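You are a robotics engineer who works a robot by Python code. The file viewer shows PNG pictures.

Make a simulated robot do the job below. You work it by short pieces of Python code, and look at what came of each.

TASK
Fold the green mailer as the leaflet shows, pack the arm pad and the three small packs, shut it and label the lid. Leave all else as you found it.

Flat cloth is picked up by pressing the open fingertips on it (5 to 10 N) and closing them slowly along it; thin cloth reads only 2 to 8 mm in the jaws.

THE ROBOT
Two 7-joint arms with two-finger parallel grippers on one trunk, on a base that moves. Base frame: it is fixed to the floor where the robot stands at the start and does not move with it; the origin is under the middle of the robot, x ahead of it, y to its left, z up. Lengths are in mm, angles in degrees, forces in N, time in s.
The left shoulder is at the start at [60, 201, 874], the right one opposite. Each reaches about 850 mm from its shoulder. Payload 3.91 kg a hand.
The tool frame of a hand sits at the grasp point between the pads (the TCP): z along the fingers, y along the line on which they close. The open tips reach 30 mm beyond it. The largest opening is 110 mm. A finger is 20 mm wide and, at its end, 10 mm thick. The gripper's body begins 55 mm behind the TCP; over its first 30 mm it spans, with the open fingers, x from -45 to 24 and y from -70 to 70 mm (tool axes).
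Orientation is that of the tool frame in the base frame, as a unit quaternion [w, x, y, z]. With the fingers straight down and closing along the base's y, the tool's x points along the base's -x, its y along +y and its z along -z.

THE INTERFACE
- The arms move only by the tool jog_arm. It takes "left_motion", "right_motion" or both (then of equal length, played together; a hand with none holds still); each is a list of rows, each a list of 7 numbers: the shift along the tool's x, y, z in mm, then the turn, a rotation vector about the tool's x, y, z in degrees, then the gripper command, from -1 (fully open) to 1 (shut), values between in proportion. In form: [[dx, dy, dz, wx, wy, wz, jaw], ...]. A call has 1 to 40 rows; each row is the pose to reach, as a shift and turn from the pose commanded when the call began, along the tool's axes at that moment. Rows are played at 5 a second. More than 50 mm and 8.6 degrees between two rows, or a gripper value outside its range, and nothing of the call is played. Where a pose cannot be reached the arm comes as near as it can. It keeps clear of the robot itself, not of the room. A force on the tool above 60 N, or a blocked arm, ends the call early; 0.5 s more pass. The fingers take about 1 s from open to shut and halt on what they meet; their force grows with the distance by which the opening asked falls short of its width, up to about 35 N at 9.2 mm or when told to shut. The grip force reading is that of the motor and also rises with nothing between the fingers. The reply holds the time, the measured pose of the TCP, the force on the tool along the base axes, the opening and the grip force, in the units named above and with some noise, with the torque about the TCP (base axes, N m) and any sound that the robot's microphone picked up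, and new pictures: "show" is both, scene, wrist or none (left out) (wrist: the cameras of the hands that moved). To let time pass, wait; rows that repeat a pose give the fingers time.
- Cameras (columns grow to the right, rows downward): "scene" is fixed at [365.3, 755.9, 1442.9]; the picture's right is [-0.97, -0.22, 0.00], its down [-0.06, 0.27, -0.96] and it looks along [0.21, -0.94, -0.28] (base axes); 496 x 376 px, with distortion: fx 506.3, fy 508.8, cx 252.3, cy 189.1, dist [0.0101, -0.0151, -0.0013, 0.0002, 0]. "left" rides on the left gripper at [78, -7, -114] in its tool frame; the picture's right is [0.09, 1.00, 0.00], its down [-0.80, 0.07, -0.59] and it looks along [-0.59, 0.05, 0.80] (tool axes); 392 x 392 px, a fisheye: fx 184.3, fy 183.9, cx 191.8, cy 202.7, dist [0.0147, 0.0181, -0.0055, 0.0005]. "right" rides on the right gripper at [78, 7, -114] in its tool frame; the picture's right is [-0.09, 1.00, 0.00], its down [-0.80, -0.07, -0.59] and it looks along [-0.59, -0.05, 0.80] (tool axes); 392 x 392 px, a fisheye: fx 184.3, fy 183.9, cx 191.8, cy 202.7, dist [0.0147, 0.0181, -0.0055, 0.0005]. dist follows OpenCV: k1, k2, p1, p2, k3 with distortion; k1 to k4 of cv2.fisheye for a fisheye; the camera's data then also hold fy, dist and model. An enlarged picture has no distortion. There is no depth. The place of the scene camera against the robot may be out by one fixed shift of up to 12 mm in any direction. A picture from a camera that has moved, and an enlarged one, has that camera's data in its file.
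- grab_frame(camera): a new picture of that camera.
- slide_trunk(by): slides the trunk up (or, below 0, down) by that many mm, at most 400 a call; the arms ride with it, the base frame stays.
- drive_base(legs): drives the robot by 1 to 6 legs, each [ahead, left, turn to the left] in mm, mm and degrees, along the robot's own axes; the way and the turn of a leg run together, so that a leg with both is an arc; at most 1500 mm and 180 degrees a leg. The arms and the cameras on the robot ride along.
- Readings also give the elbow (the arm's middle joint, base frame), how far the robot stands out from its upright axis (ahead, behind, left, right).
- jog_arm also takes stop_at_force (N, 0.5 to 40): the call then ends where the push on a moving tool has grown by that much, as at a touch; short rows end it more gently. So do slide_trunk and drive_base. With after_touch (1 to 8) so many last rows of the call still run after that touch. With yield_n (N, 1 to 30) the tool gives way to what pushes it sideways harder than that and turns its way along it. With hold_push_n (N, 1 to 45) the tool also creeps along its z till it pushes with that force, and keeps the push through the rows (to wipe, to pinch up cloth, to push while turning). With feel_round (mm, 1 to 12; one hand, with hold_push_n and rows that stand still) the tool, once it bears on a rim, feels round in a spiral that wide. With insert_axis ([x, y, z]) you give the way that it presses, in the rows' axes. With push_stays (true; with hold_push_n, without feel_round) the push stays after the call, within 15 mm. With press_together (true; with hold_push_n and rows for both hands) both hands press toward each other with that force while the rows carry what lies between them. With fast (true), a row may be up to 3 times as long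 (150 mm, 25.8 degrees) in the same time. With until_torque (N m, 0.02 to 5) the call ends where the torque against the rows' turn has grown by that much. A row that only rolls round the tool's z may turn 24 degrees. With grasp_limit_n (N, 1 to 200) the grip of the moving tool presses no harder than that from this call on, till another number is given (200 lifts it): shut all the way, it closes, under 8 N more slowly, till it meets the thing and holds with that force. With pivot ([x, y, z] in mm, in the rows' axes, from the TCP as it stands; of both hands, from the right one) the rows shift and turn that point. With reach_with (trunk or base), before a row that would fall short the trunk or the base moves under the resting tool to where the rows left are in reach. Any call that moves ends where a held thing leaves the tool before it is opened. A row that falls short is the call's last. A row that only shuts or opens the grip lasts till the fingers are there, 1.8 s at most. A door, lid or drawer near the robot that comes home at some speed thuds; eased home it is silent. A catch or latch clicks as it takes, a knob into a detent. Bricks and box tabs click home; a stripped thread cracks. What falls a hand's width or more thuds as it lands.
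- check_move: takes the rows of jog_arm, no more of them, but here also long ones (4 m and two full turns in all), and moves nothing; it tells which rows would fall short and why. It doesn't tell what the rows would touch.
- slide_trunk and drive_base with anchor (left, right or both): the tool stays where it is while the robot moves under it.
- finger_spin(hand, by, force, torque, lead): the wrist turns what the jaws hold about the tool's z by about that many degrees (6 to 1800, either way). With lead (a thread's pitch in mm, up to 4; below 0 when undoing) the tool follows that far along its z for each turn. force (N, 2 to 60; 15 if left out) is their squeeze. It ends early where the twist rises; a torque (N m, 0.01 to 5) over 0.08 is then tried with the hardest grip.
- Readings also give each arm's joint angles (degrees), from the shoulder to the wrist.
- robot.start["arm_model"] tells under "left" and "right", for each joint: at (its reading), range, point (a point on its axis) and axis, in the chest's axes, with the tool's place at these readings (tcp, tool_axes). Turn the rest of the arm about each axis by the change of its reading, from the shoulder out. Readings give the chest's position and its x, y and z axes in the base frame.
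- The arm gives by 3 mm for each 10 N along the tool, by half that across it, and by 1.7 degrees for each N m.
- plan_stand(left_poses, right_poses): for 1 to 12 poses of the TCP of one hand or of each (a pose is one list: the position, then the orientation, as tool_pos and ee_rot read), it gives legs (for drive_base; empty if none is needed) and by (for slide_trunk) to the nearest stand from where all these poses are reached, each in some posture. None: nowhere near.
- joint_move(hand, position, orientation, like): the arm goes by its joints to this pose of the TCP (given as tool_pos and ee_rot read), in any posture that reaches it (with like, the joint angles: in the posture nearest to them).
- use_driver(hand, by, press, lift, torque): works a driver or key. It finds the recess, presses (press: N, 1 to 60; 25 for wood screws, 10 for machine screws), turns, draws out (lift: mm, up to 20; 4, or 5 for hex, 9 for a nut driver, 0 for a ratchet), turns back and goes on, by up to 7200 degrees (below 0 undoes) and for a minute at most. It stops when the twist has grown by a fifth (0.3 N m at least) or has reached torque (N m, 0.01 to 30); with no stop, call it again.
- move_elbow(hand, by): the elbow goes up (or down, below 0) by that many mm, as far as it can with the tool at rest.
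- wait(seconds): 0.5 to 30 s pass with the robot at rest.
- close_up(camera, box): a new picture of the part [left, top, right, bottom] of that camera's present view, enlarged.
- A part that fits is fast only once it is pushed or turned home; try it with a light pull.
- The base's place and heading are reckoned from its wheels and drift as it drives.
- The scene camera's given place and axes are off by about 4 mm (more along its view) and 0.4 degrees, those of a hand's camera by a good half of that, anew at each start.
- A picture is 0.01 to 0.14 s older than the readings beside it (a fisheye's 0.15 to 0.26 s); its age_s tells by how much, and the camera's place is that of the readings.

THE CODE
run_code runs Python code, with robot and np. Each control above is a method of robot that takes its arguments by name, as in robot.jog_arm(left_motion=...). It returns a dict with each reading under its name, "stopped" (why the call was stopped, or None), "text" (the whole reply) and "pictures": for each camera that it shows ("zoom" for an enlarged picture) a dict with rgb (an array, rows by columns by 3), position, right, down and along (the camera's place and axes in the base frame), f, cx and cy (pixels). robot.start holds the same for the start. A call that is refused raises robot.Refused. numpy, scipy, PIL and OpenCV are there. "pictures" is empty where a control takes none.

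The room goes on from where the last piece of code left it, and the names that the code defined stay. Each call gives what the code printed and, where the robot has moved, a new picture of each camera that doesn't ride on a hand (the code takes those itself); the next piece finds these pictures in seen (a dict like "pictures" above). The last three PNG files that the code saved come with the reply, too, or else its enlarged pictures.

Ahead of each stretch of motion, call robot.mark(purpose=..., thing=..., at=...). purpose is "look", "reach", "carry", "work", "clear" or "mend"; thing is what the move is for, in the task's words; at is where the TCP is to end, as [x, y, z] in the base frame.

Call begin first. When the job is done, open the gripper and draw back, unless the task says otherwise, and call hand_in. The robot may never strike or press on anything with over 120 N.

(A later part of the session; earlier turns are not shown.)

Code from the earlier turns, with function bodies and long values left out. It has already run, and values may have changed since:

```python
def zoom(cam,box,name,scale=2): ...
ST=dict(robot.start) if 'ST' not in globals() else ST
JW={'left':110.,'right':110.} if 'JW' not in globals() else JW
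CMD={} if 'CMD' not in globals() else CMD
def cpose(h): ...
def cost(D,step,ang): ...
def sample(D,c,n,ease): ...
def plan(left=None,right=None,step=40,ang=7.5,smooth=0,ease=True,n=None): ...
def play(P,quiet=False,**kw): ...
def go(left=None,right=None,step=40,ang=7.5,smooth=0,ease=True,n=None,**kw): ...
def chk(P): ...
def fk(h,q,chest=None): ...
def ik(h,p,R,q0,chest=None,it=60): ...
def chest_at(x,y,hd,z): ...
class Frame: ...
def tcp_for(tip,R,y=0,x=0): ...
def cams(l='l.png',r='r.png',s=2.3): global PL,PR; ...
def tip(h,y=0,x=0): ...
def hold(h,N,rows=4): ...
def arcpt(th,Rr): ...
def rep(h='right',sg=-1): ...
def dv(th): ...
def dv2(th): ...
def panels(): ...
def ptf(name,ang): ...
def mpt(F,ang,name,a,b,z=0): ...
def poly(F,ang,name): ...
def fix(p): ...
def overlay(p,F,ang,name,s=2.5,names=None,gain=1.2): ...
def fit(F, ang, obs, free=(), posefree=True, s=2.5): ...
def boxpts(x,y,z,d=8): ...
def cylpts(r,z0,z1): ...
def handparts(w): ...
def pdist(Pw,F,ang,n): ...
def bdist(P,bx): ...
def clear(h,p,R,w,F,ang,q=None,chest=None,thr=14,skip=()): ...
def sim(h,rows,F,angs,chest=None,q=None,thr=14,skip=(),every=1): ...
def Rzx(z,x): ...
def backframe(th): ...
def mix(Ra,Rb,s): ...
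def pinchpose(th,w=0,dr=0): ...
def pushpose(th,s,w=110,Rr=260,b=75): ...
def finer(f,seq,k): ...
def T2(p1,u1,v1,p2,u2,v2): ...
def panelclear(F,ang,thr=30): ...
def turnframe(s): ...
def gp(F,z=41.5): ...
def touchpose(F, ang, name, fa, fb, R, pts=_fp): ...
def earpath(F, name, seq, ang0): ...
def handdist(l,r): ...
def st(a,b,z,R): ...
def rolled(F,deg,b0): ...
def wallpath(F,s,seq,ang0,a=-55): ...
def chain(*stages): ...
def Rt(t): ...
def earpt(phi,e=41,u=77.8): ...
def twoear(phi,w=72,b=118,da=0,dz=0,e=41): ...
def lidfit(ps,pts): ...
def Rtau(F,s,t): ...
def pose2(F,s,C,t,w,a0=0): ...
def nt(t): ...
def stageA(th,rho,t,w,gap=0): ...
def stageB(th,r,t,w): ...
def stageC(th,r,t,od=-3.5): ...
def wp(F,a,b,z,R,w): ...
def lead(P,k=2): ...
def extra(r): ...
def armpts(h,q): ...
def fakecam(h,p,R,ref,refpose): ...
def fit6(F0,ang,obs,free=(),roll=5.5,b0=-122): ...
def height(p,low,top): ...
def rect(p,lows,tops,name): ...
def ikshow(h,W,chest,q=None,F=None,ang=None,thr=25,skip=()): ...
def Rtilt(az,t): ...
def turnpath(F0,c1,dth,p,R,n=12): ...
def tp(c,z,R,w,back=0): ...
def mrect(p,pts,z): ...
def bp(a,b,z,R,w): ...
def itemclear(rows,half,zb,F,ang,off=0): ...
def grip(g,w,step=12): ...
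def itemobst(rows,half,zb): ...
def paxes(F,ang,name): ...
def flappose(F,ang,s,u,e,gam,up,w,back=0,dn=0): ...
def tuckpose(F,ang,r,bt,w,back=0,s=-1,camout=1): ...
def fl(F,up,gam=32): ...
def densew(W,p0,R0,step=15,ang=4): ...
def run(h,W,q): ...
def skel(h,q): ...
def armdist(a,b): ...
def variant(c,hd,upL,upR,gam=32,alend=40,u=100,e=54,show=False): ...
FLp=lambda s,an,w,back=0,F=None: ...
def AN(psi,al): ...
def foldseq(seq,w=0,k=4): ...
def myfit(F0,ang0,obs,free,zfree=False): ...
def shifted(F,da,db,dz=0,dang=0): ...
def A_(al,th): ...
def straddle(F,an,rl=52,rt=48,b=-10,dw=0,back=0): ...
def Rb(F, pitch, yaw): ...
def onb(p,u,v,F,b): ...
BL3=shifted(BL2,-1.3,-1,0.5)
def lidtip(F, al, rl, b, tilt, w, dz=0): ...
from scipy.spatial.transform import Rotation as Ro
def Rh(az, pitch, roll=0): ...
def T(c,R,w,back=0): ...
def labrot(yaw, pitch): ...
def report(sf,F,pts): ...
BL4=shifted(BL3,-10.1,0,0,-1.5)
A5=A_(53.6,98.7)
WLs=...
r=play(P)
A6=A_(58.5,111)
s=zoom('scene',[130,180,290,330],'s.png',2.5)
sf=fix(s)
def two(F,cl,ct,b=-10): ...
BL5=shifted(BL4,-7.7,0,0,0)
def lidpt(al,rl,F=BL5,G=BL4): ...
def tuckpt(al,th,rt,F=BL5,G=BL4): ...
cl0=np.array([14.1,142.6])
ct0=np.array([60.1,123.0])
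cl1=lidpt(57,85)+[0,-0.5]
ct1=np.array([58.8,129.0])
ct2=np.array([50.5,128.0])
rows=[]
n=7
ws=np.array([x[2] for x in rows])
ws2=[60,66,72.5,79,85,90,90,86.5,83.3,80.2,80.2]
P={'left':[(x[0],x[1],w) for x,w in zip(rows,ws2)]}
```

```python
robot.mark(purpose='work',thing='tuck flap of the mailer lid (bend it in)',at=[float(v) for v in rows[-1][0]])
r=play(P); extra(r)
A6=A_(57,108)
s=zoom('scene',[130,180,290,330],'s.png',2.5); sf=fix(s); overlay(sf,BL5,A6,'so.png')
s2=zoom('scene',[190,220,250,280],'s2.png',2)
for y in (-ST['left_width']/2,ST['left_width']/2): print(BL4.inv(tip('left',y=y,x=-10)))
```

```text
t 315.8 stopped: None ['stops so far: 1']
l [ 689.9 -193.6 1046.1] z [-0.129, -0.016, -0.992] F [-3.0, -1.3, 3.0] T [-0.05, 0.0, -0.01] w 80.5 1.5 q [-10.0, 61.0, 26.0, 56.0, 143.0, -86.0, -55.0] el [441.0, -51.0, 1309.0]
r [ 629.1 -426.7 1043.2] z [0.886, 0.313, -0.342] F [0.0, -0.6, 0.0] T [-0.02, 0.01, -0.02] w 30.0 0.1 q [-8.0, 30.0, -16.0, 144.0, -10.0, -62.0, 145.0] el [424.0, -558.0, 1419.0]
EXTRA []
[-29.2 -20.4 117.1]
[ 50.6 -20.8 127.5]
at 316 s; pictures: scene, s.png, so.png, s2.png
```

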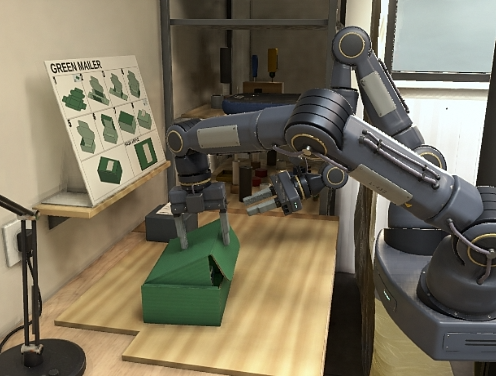

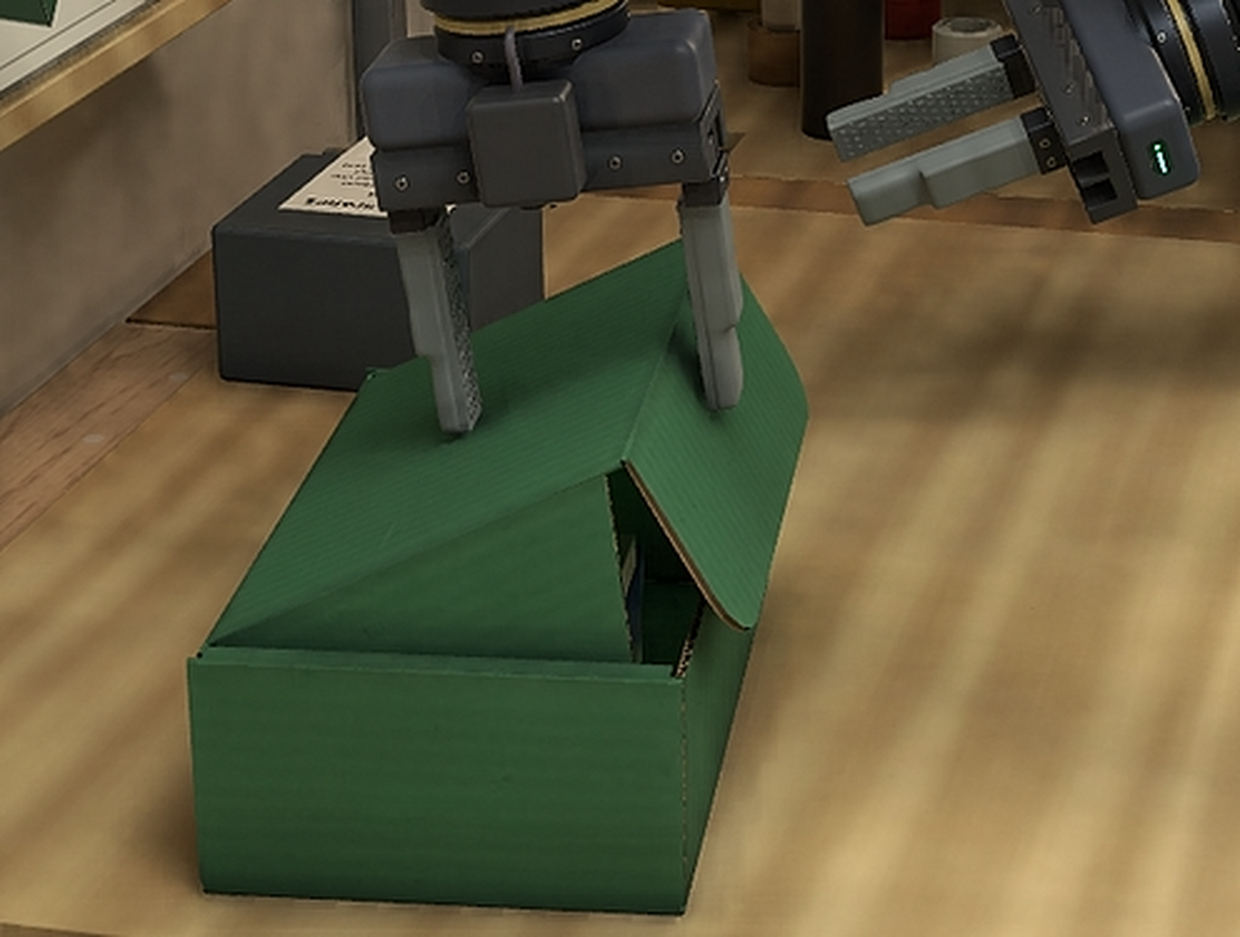

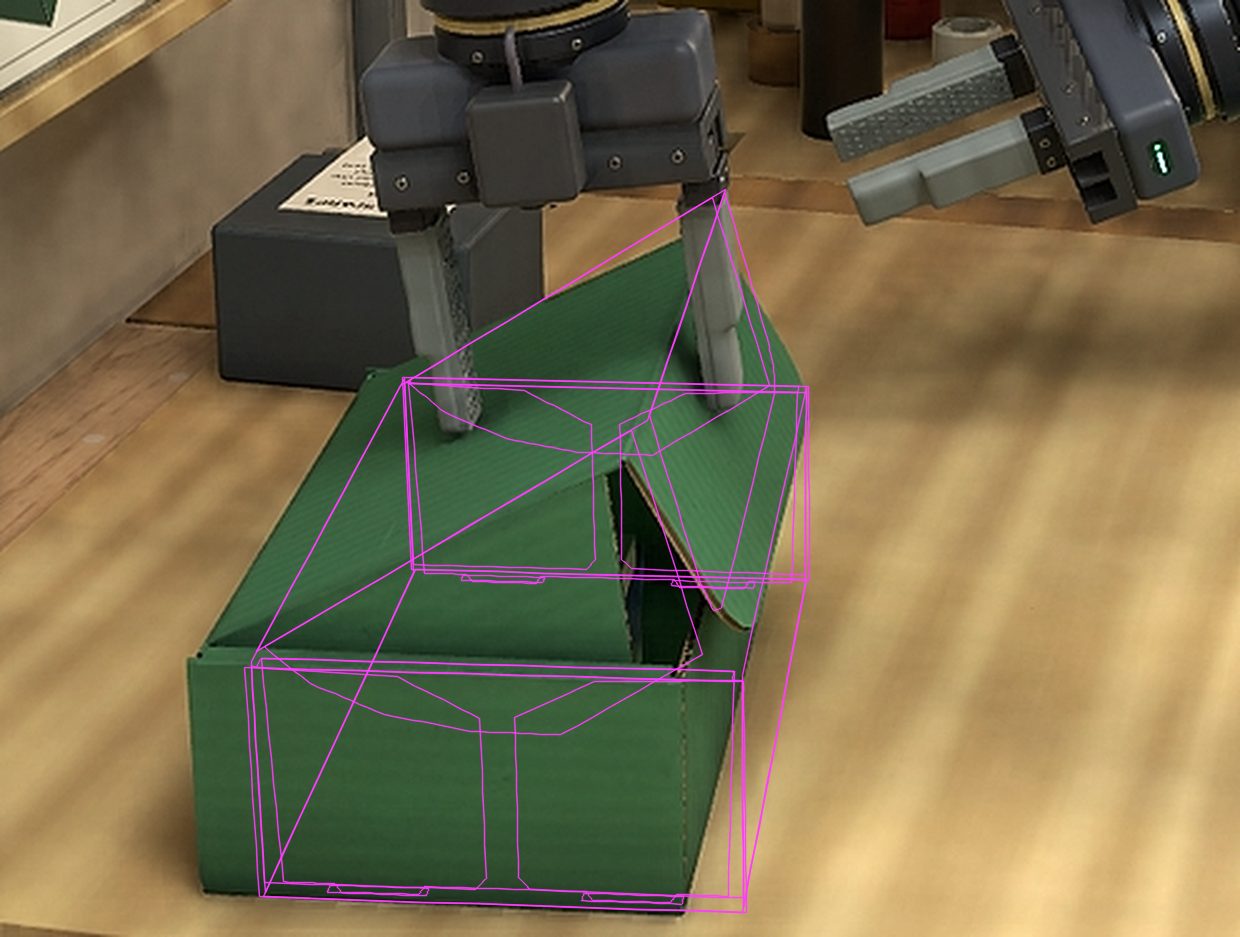

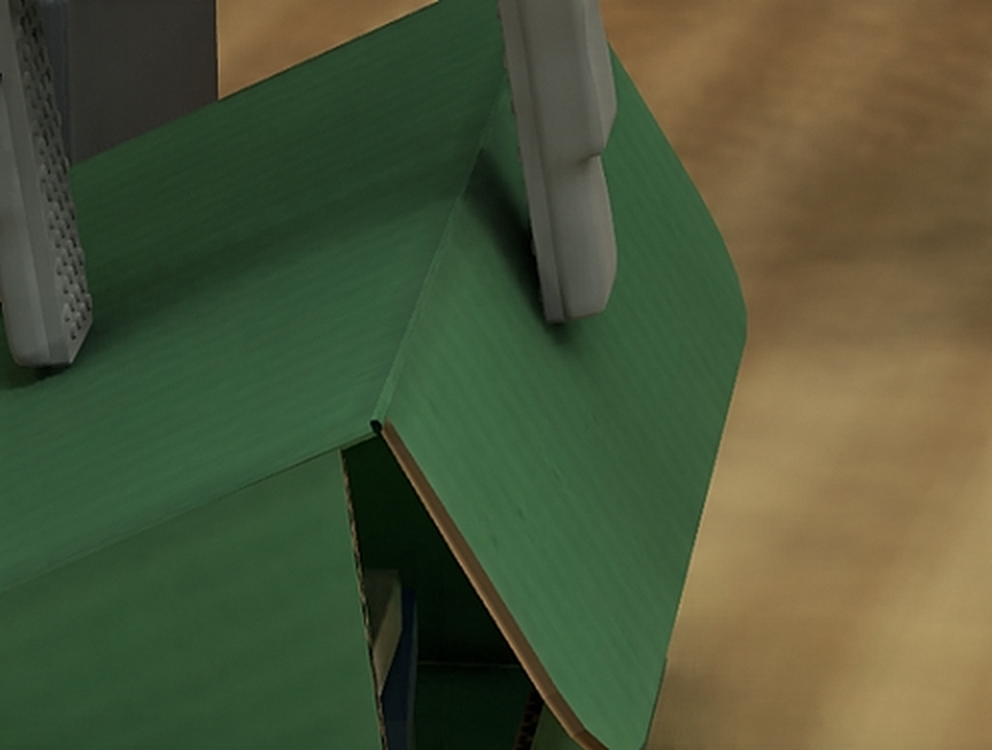

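```python
report(sf,BL5,[('crease L',(623,463),-110),('tuck tip L',(753,623),-92),('tuck tip R',(806,418),92),('top back L',(188,659),-122),('top front L',(683,680),-122),('front wall in L',(675,674),-114),('bot front L',(683,914),-122),('bot back L',(204,892),-122),('top back R',(368,369),122),('finger lid',(471,432),-20),('finger tuck',(709,407),-20)])
for y in (-ST['left_width']/2,ST['left_width']/2): print(BL5.inv(tip('left',y=y,x=-10)))
zl=zoom('left',[90,10,300,220],'zl.png',2.5)
BL6=shifted(BL5,-16,0,0,-1.3); overlay(zl,BL6,A_(64,85),'zlo.png'); overlay(sf,BL6,A_(64,85),'so.png')
```

```text
crease L [  41.  -110.   148.4]
tuck tip L [ 78.5 -92.   86.7]
tuck tip R [79.7 92.  79.3]
top back L [ -95.  -122.    84.1]
top front L [  59.7 -122.    81.7]
front wall in L [  56.2 -114.    79.5]
bot front L [  58.3 -122.    -0. ]
bot back L [ -94.9 -122.     2.3]
top back R [-91.7 122.   82.7]
finger lid [-23.9 -20.  118.7]
finger tuck [ 56.9 -20.  129.8]
[-21.5 -20.4 117.1]
[ 58.3 -20.8 127.5]
at 316 s; pictures: zl.png, zlo.png, so.png
```

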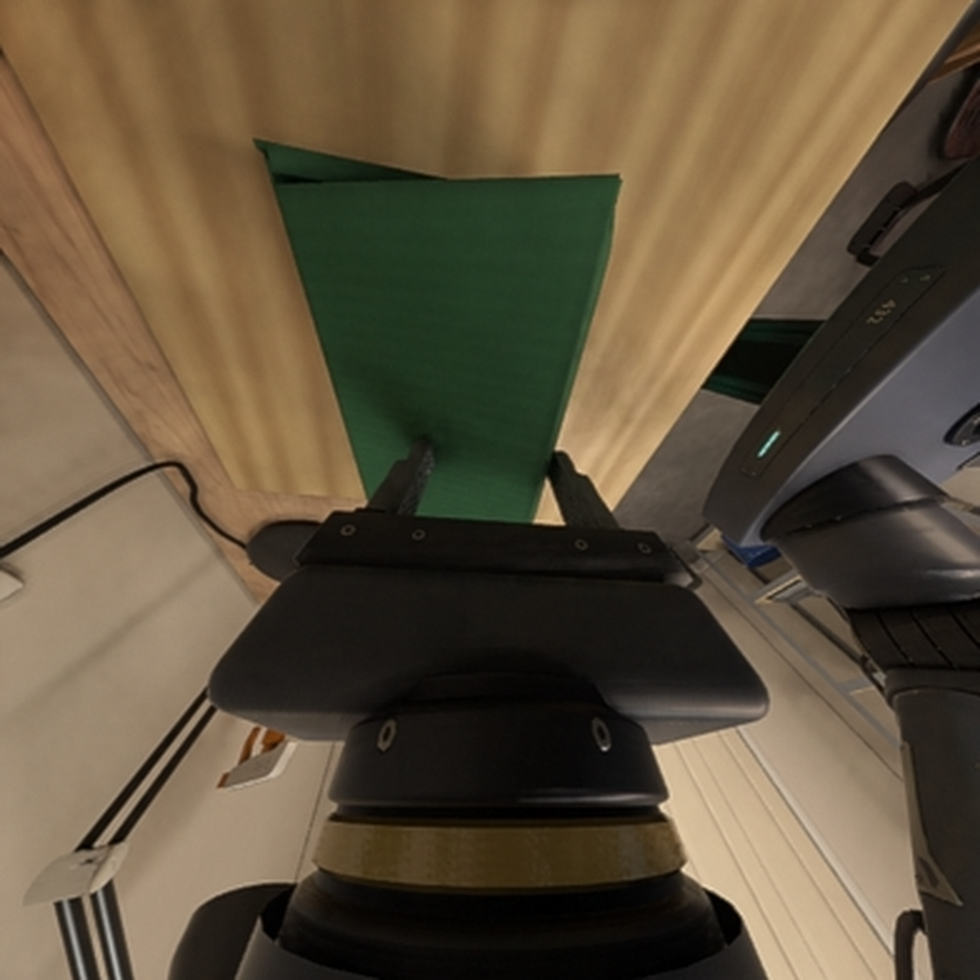

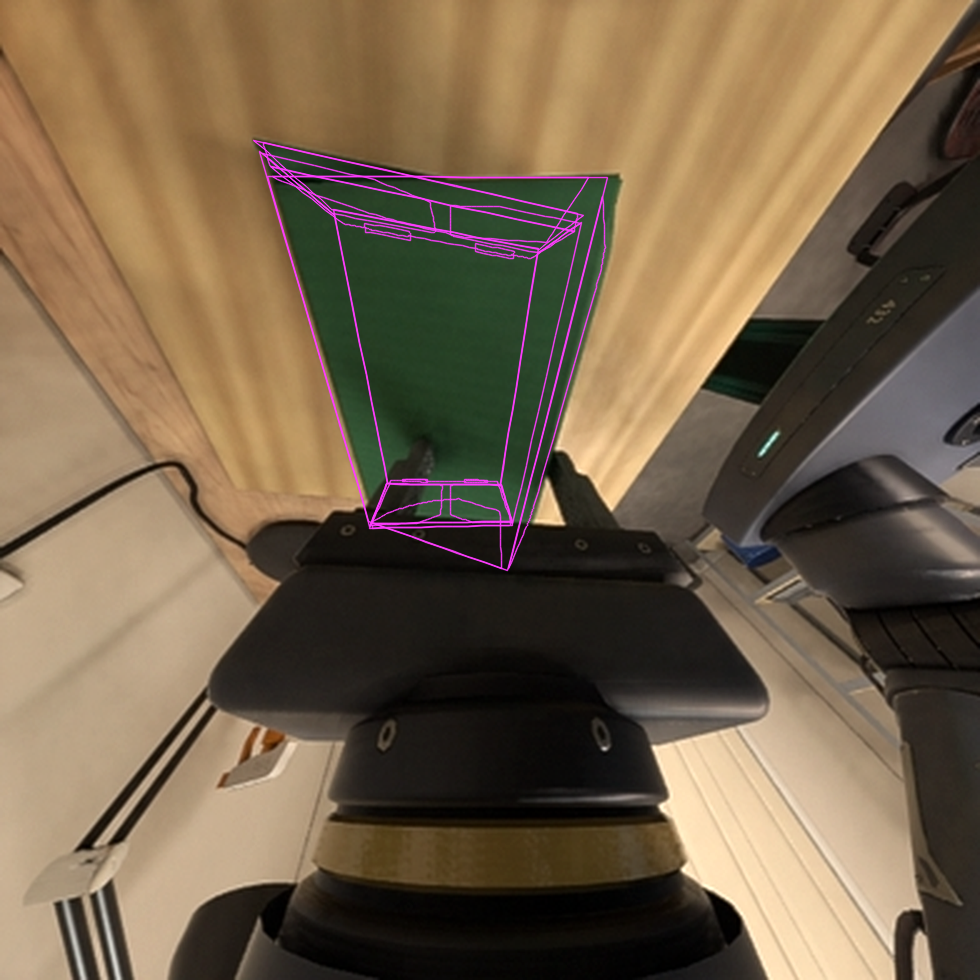

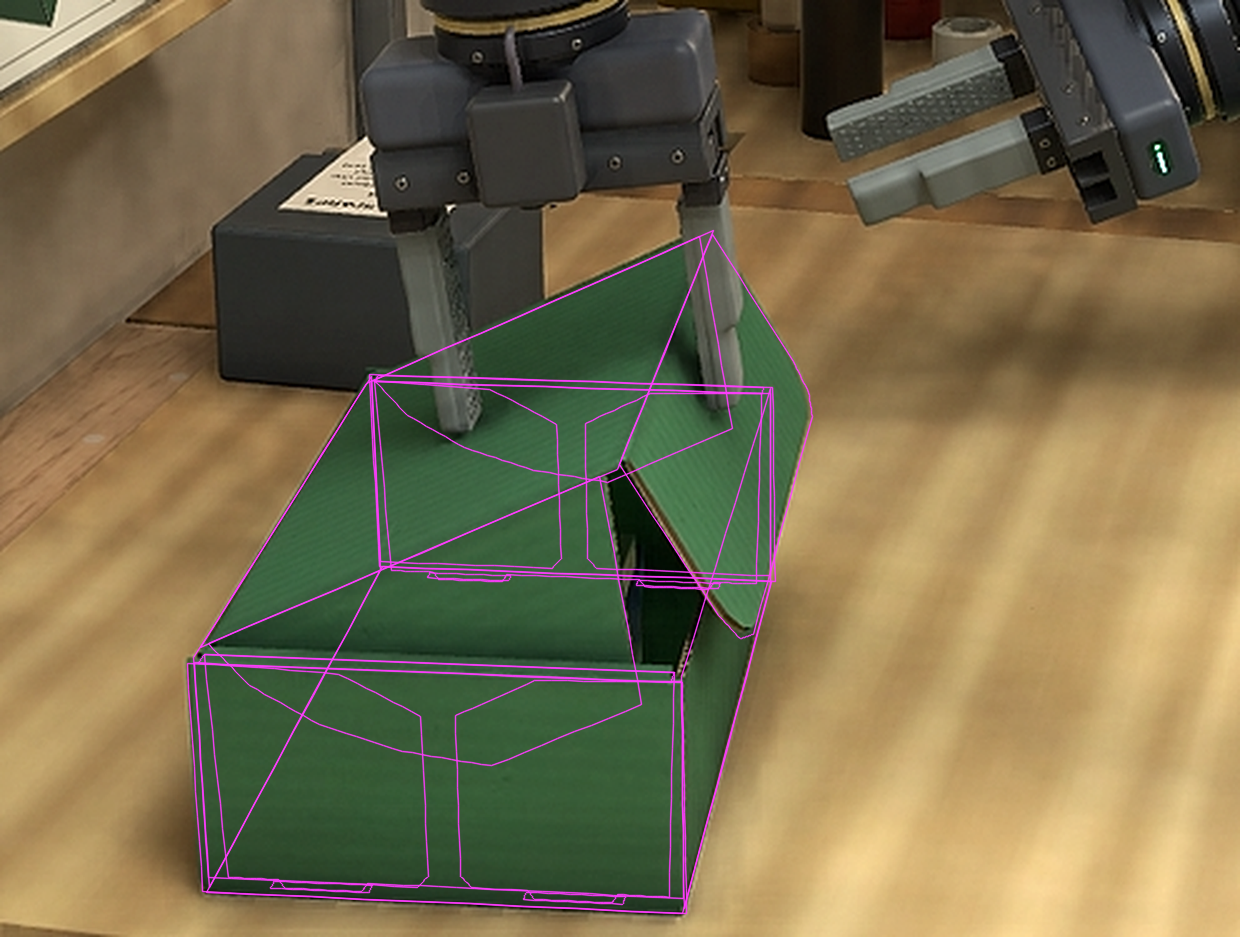

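```python
def lp(al,rl,F=None): F=F or BL6; q=F.inv(mpt(F,A_(al,100),'lid',-(307.5-rl),0,-2.3)); return np.array([q[0],q[2]])
def tq(al,th,rt,F=None): F=F or BL6; q=F.inv(mpt(F,A_(al,th),'tuck',-(307.5+rt),0,-2.3)); return np.array([q[0],q[2]])
print([BL6.inv(tip('left',y=y)) for y in(-40.2,40.2)],lp(64,70),tq(64,84,25))
c1=lp(54.5,70); t=np.radians(14.5); c2=c1+109.5*np.array([np.cos(t),np.sin(t)]); print(c1,c2,tq(54.5,53,52))
Wp=two(BL6,c1,c2)
P=plan(left=[Wp],n=5); P['left']=[(x[0],x[1],w) for x,w in zip(P['left'],[95,110,110,110,110])]
chk(P)
robot.mark(purpose='mend',thing='tuck flap of the mailer lid (ease the lid up to tuck it afresh)',at=[float(v) for v in Wp[0]])
r=play(P); extra(r)
s=zoom('scene',[125,180,285,330],'s.png',2.5); sf=fix(s); overlay(sf,BL6,A_(54.5,53),'so.png')
print([BL6.inv(tip('left',y=y,x=-10)) for y in(-ST['left_width']/2,ST['left_width']/2)])
```

```text
[array([ -5.2, -10.5, 117. ]), array([ 74.5,  -9.2, 127.5])] [ -6.3 118.2] [ 72.9 126.9]
[-13.3 129.3] [ 92.7 156.8] [ 95.3 154.7]
every row is in reach
t 317.2 stopped: None ['stops so far: 1']
l [ 688.6 -194.7 1063.9] z [-0.253, -0.035, -0.967] F [0.7, 0.2, 2.5] T [-0.02, -0.14, 0.01] w 110.1 0.0 q [-12.0, 64.0, 27.0, 46.0, 145.0, -97.0, -59.0] el [452.0, -66.0, 1293.0]
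r [ 629.2 -426.7 1043.2] z [0.886, 0.313, -0.342] F [0.0, -0.3, -0.6] T [0.01, 0.03, 0.02] w 30.0 0.1 q [-8.0, 30.0, -16.0, 144.0, -10.0, -62.0, 145.0] el [424.0, -558.0, 1419.0]
EXTRA []
[array([-13.3, -19.1, 126.7]), array([ 93.2, -18.8, 154.9])]
at 317 s; pictures: scene, s.png, so.png
```

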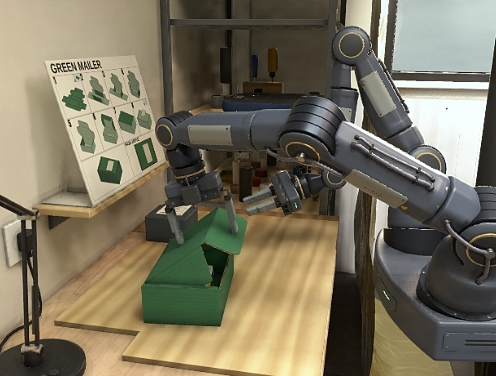

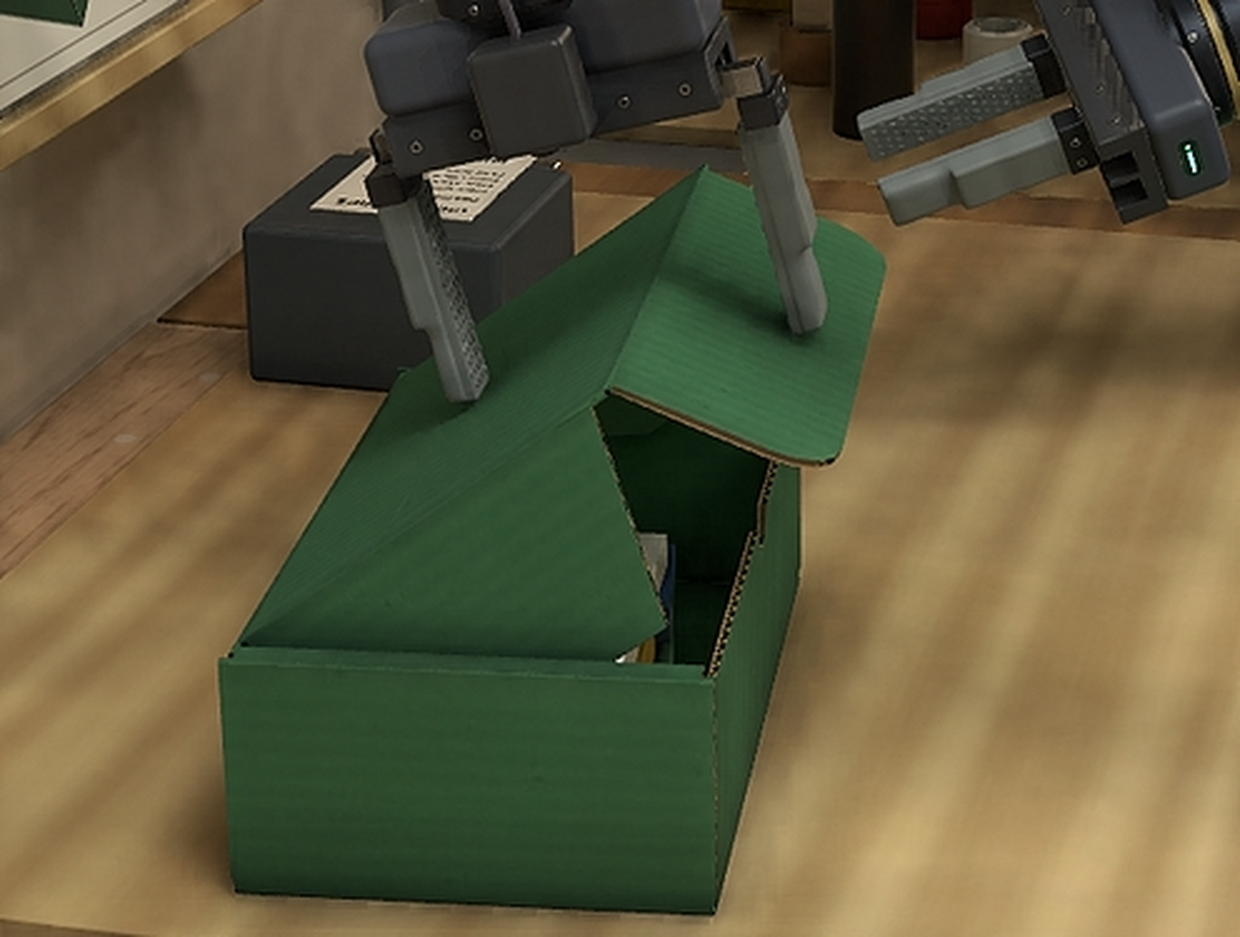

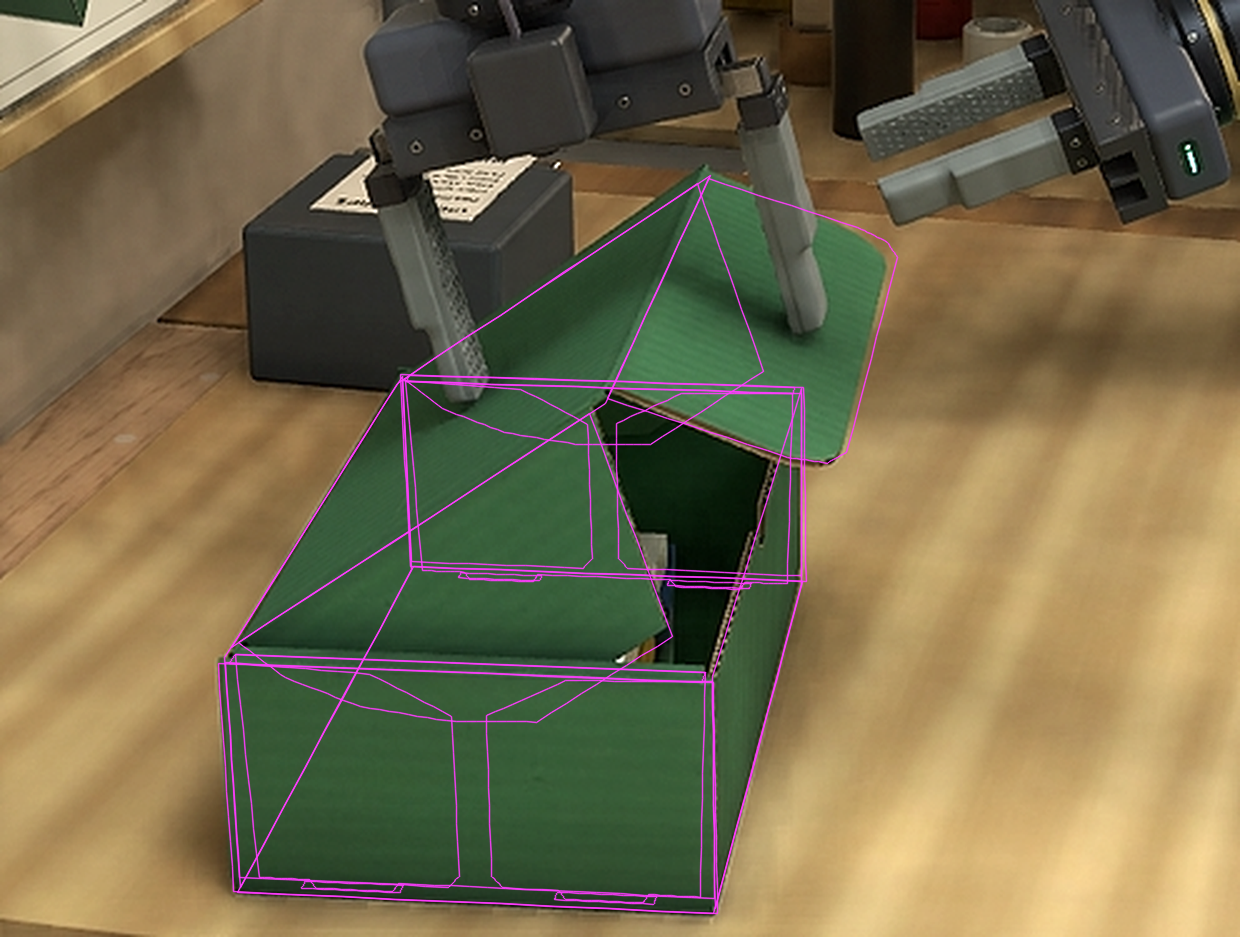

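```python
from scipy.optimize import brentq
AL=54.3; off=np.array([0,-1.4])
rows=[]
for th,rt in [(64,53),(72,53),(80,52.5),(87,52),(92,51.5)]:
    ct=tq(AL,th,rt); rl=brentq(lambda r:np.linalg.norm(ct-lp(AL,r)-off)-110,40,130); rows.append(two(BL6,lp(AL,rl)+off,ct)); print(th,round(rl,1))
for th,rt in [(96,51),(100,50.5),(104,50),(108,49.5),(111,49),(111,49)]:
    rows.append(two(BL6,lp(AL,rl)+off,tq(AL,th,rt)))
for x in rows:
    z=BL6.R.T@x[1][:,2]; print(BL6.inv(x[0]),round(np.degrees(np.arctan2(z[0],-z[2])),1),round(x[2],1))
ws=[110]*5+[106,102.5,99,95.8,92.6,92.6]
P={'left':[(x[0],x[1],w) for x,w in zip(rows,ws)]}
print(np.round([x[2] for x in rows],1))
```

```text
64 73.0
72 78.2
80 84.5
87 90.6
92 95.2
[ 33.1 -10.  165.5] 9.9 110.0
[ 30.1 -10.  160.9] 8.2 110.0
[ 25.6 -10.  156.4] 7.2 110.0
[ 20.8 -10.  152.6] 6.9 110.0
[ 16.9 -10.  150. ] 7.1 110.0
[ 15.6 -10.  149.2] 6.4 106.6
[ 14.3 -10.  148.6] 5.9 103.2
[ 12.8 -10.  148. ] 5.5 99.8
[ 11.3 -10.  147.6] 5.2 96.3
[ 10.  -10.  147.5] 5.1 93.7
[ 10.  -10.  147.5] 5.1 93.7
[110.  110.  110.  110.  110.  106.6 103.2  99.8  96.3  93.7  93.7]
at 317 s; pictures: none, as the robot has not moved
```

```python
robot.mark(purpose='work',thing='tuck flap of the mailer lid (bend it in)',at=[float(v) for v in rows[-1][0]])
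r=play(P); extra(r)
s=zoom('scene',[125,180,285,330],'s.png',2.5); sf=fix(s); overlay(sf,BL6,A_(54.3,110),'so.png')
print([BL6.inv(tip('left',y=y,x=-10)) for y in(-ST['left_width']/2,ST['left_width']/2)])
zr=zoom('right',[0,60,170,230],'zr.png',2.5)
```

```text
t 319.4 stopped: None ['stops so far: 1']
l [ 709.6 -191.  1040.1] z [-0.091, -0.008, -0.996] F [-2.0, -1.0, 4.6] T [-0.02, -0.01, 0.04] w 93.4 1.8 q [-11.0, 63.0, 26.0, 52.0, 141.0, -85.0, -57.0] el [446.0, -56.0, 1296.0]
r [ 628.9 -426.8 1043.2] z [0.885, 0.314, -0.343] F [-0.5, 0.0, -0.2] T [-0.04, -0.01, -0.04] w 30.0 0.0 q [-8.0, 30.0, -16.0, 144.0, -10.0, -62.0, 145.0] el [424.0, -558.0, 1419.0]
EXTRA []
[array([-32.8, -19.7, 111.9]), array([ 60.2, -19.7, 120.5])]
at 319 s; pictures: scene, s.png, so.png, zr.png
```

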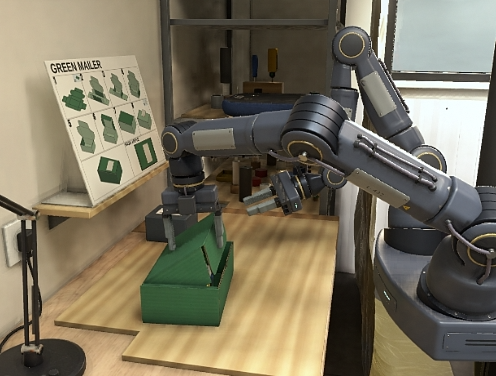

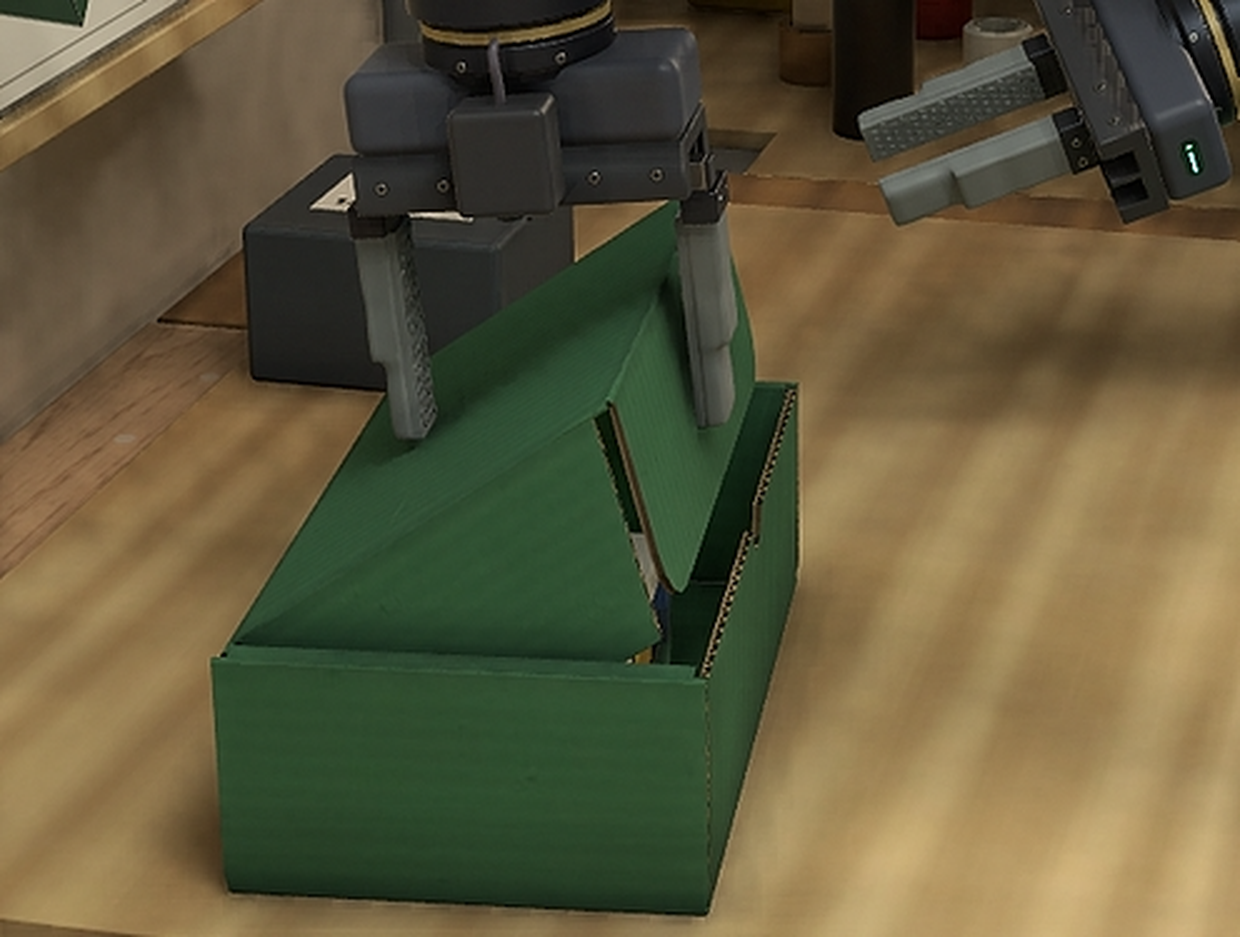

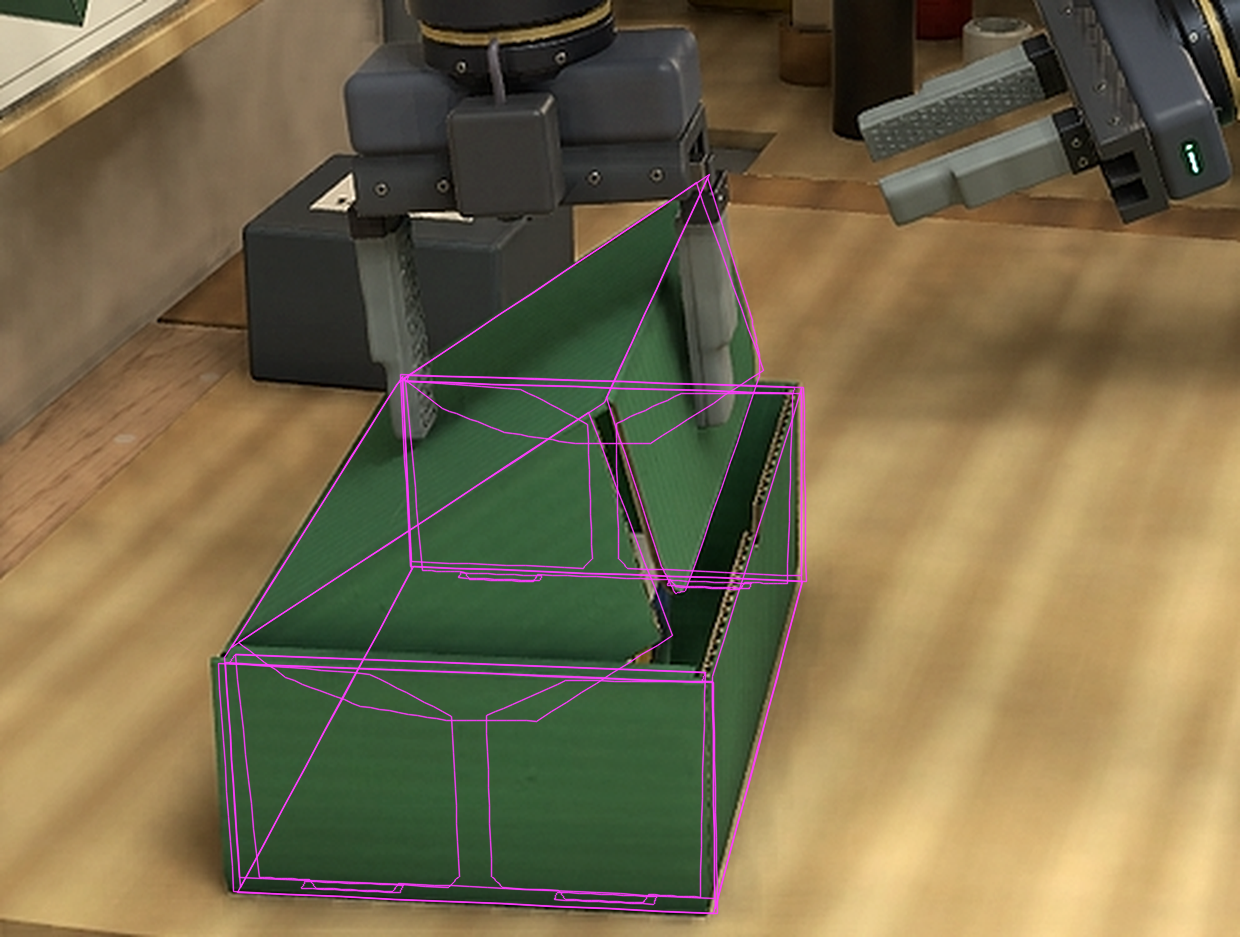

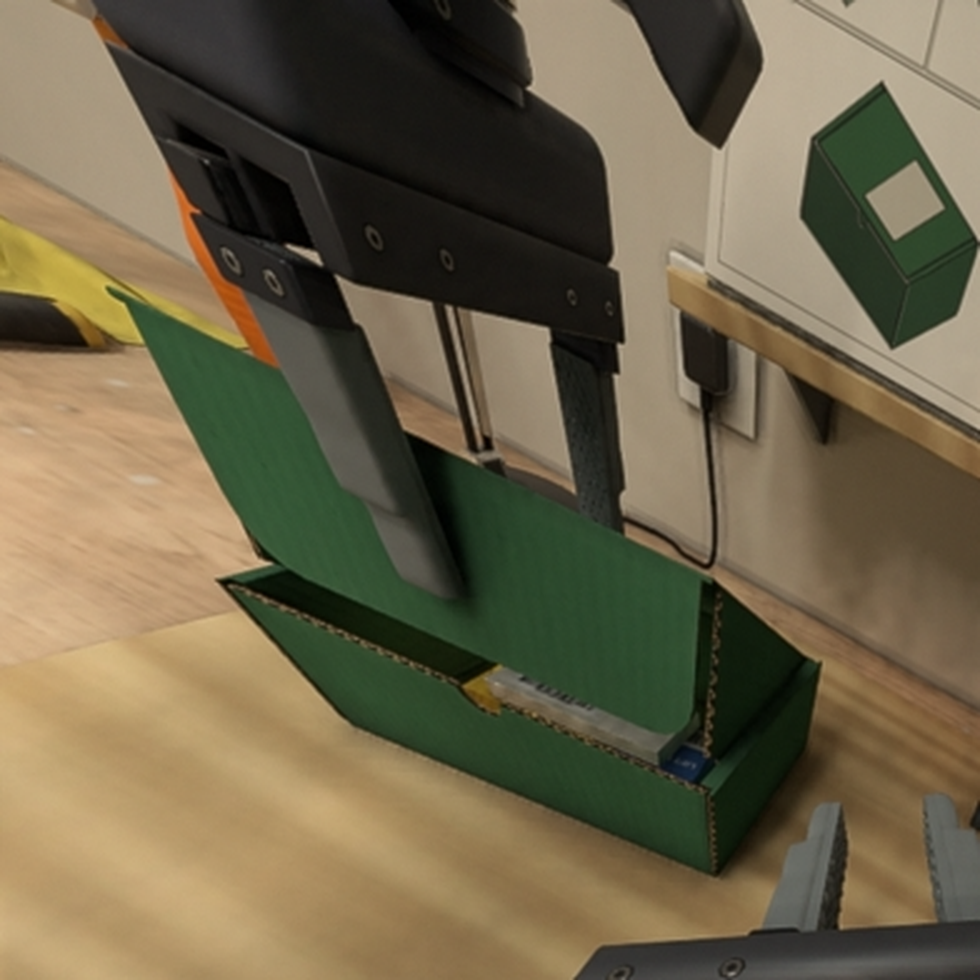

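```python
BL7=shifted(BL6,-2,0)
def abouthinge(p,R,deg,F):
    h=F(-76.7,0,81.3); M=Ro.from_rotvec(F.R[:,1]*np.radians(deg)).as_matrix(); return h+M@(p-h),M@R
p0,R0=cpose('left')
rows=[abouthinge(p0,R0,d,BL7)+(JW['left'],) for d in (2.5,6,9.5,12.5)]
print([BL7.inv(x[0]+30*x[1][:,2]) for x in rows])
robot.mark(purpose='work',thing='mailer lid (tuck flap in behind the front wall)',at=[float(v) for v in rows[-1][0]])
r=play({'left':rows}); extra(r)
s=zoom('scene',[125,180,285,330],'s.png',2.5); sf=fix(s); overlay(sf,BL7,A_(68,109),'so.png')
print([BL7.inv(tip('left',y=y,x=-10)) for y in(-ST['left_width']/2,ST['left_width']/2)])
zr=zoom('right',[0,60,170,230],'zr.png',2.5)
```

```text
[array([ 16.2, -10. , 113.6]), array([ 18. , -10. , 107.8]), array([ 19.4, -10. , 102. ]), array([ 20.4, -10. ,  96.9])]
t 320.6 stopped: None ['stops so far: 1']
l [ 696.2 -193.4 1019.5] z [0.13, 0.019, -0.991] F [-0.7, -0.5, 3.9] T [-0.01, -0.08, 0.01] w 93.7 2.3 q [-10.0, 55.0, 23.0, 72.0, 135.0, -64.0, -48.0] el [423.0, -42.0, 1333.0]
r [ 629.1 -426.6 1043.1] z [0.886, 0.313, -0.342] F [-0.3, -0.4, 0.1] T [-0.01, -0.02, 0.02] w 30.0 0.1 q [-7.0, 30.0, -16.0, 144.0, -10.0, -63.0, 145.0] el [424.0, -556.0, 1420.0]
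EXTRA []
[array([-23.8, -19.2, 101.8]), array([ 69.1, -19. ,  89.5])]
at 321 s; pictures: scene, s.png, so.png, zr.png
```

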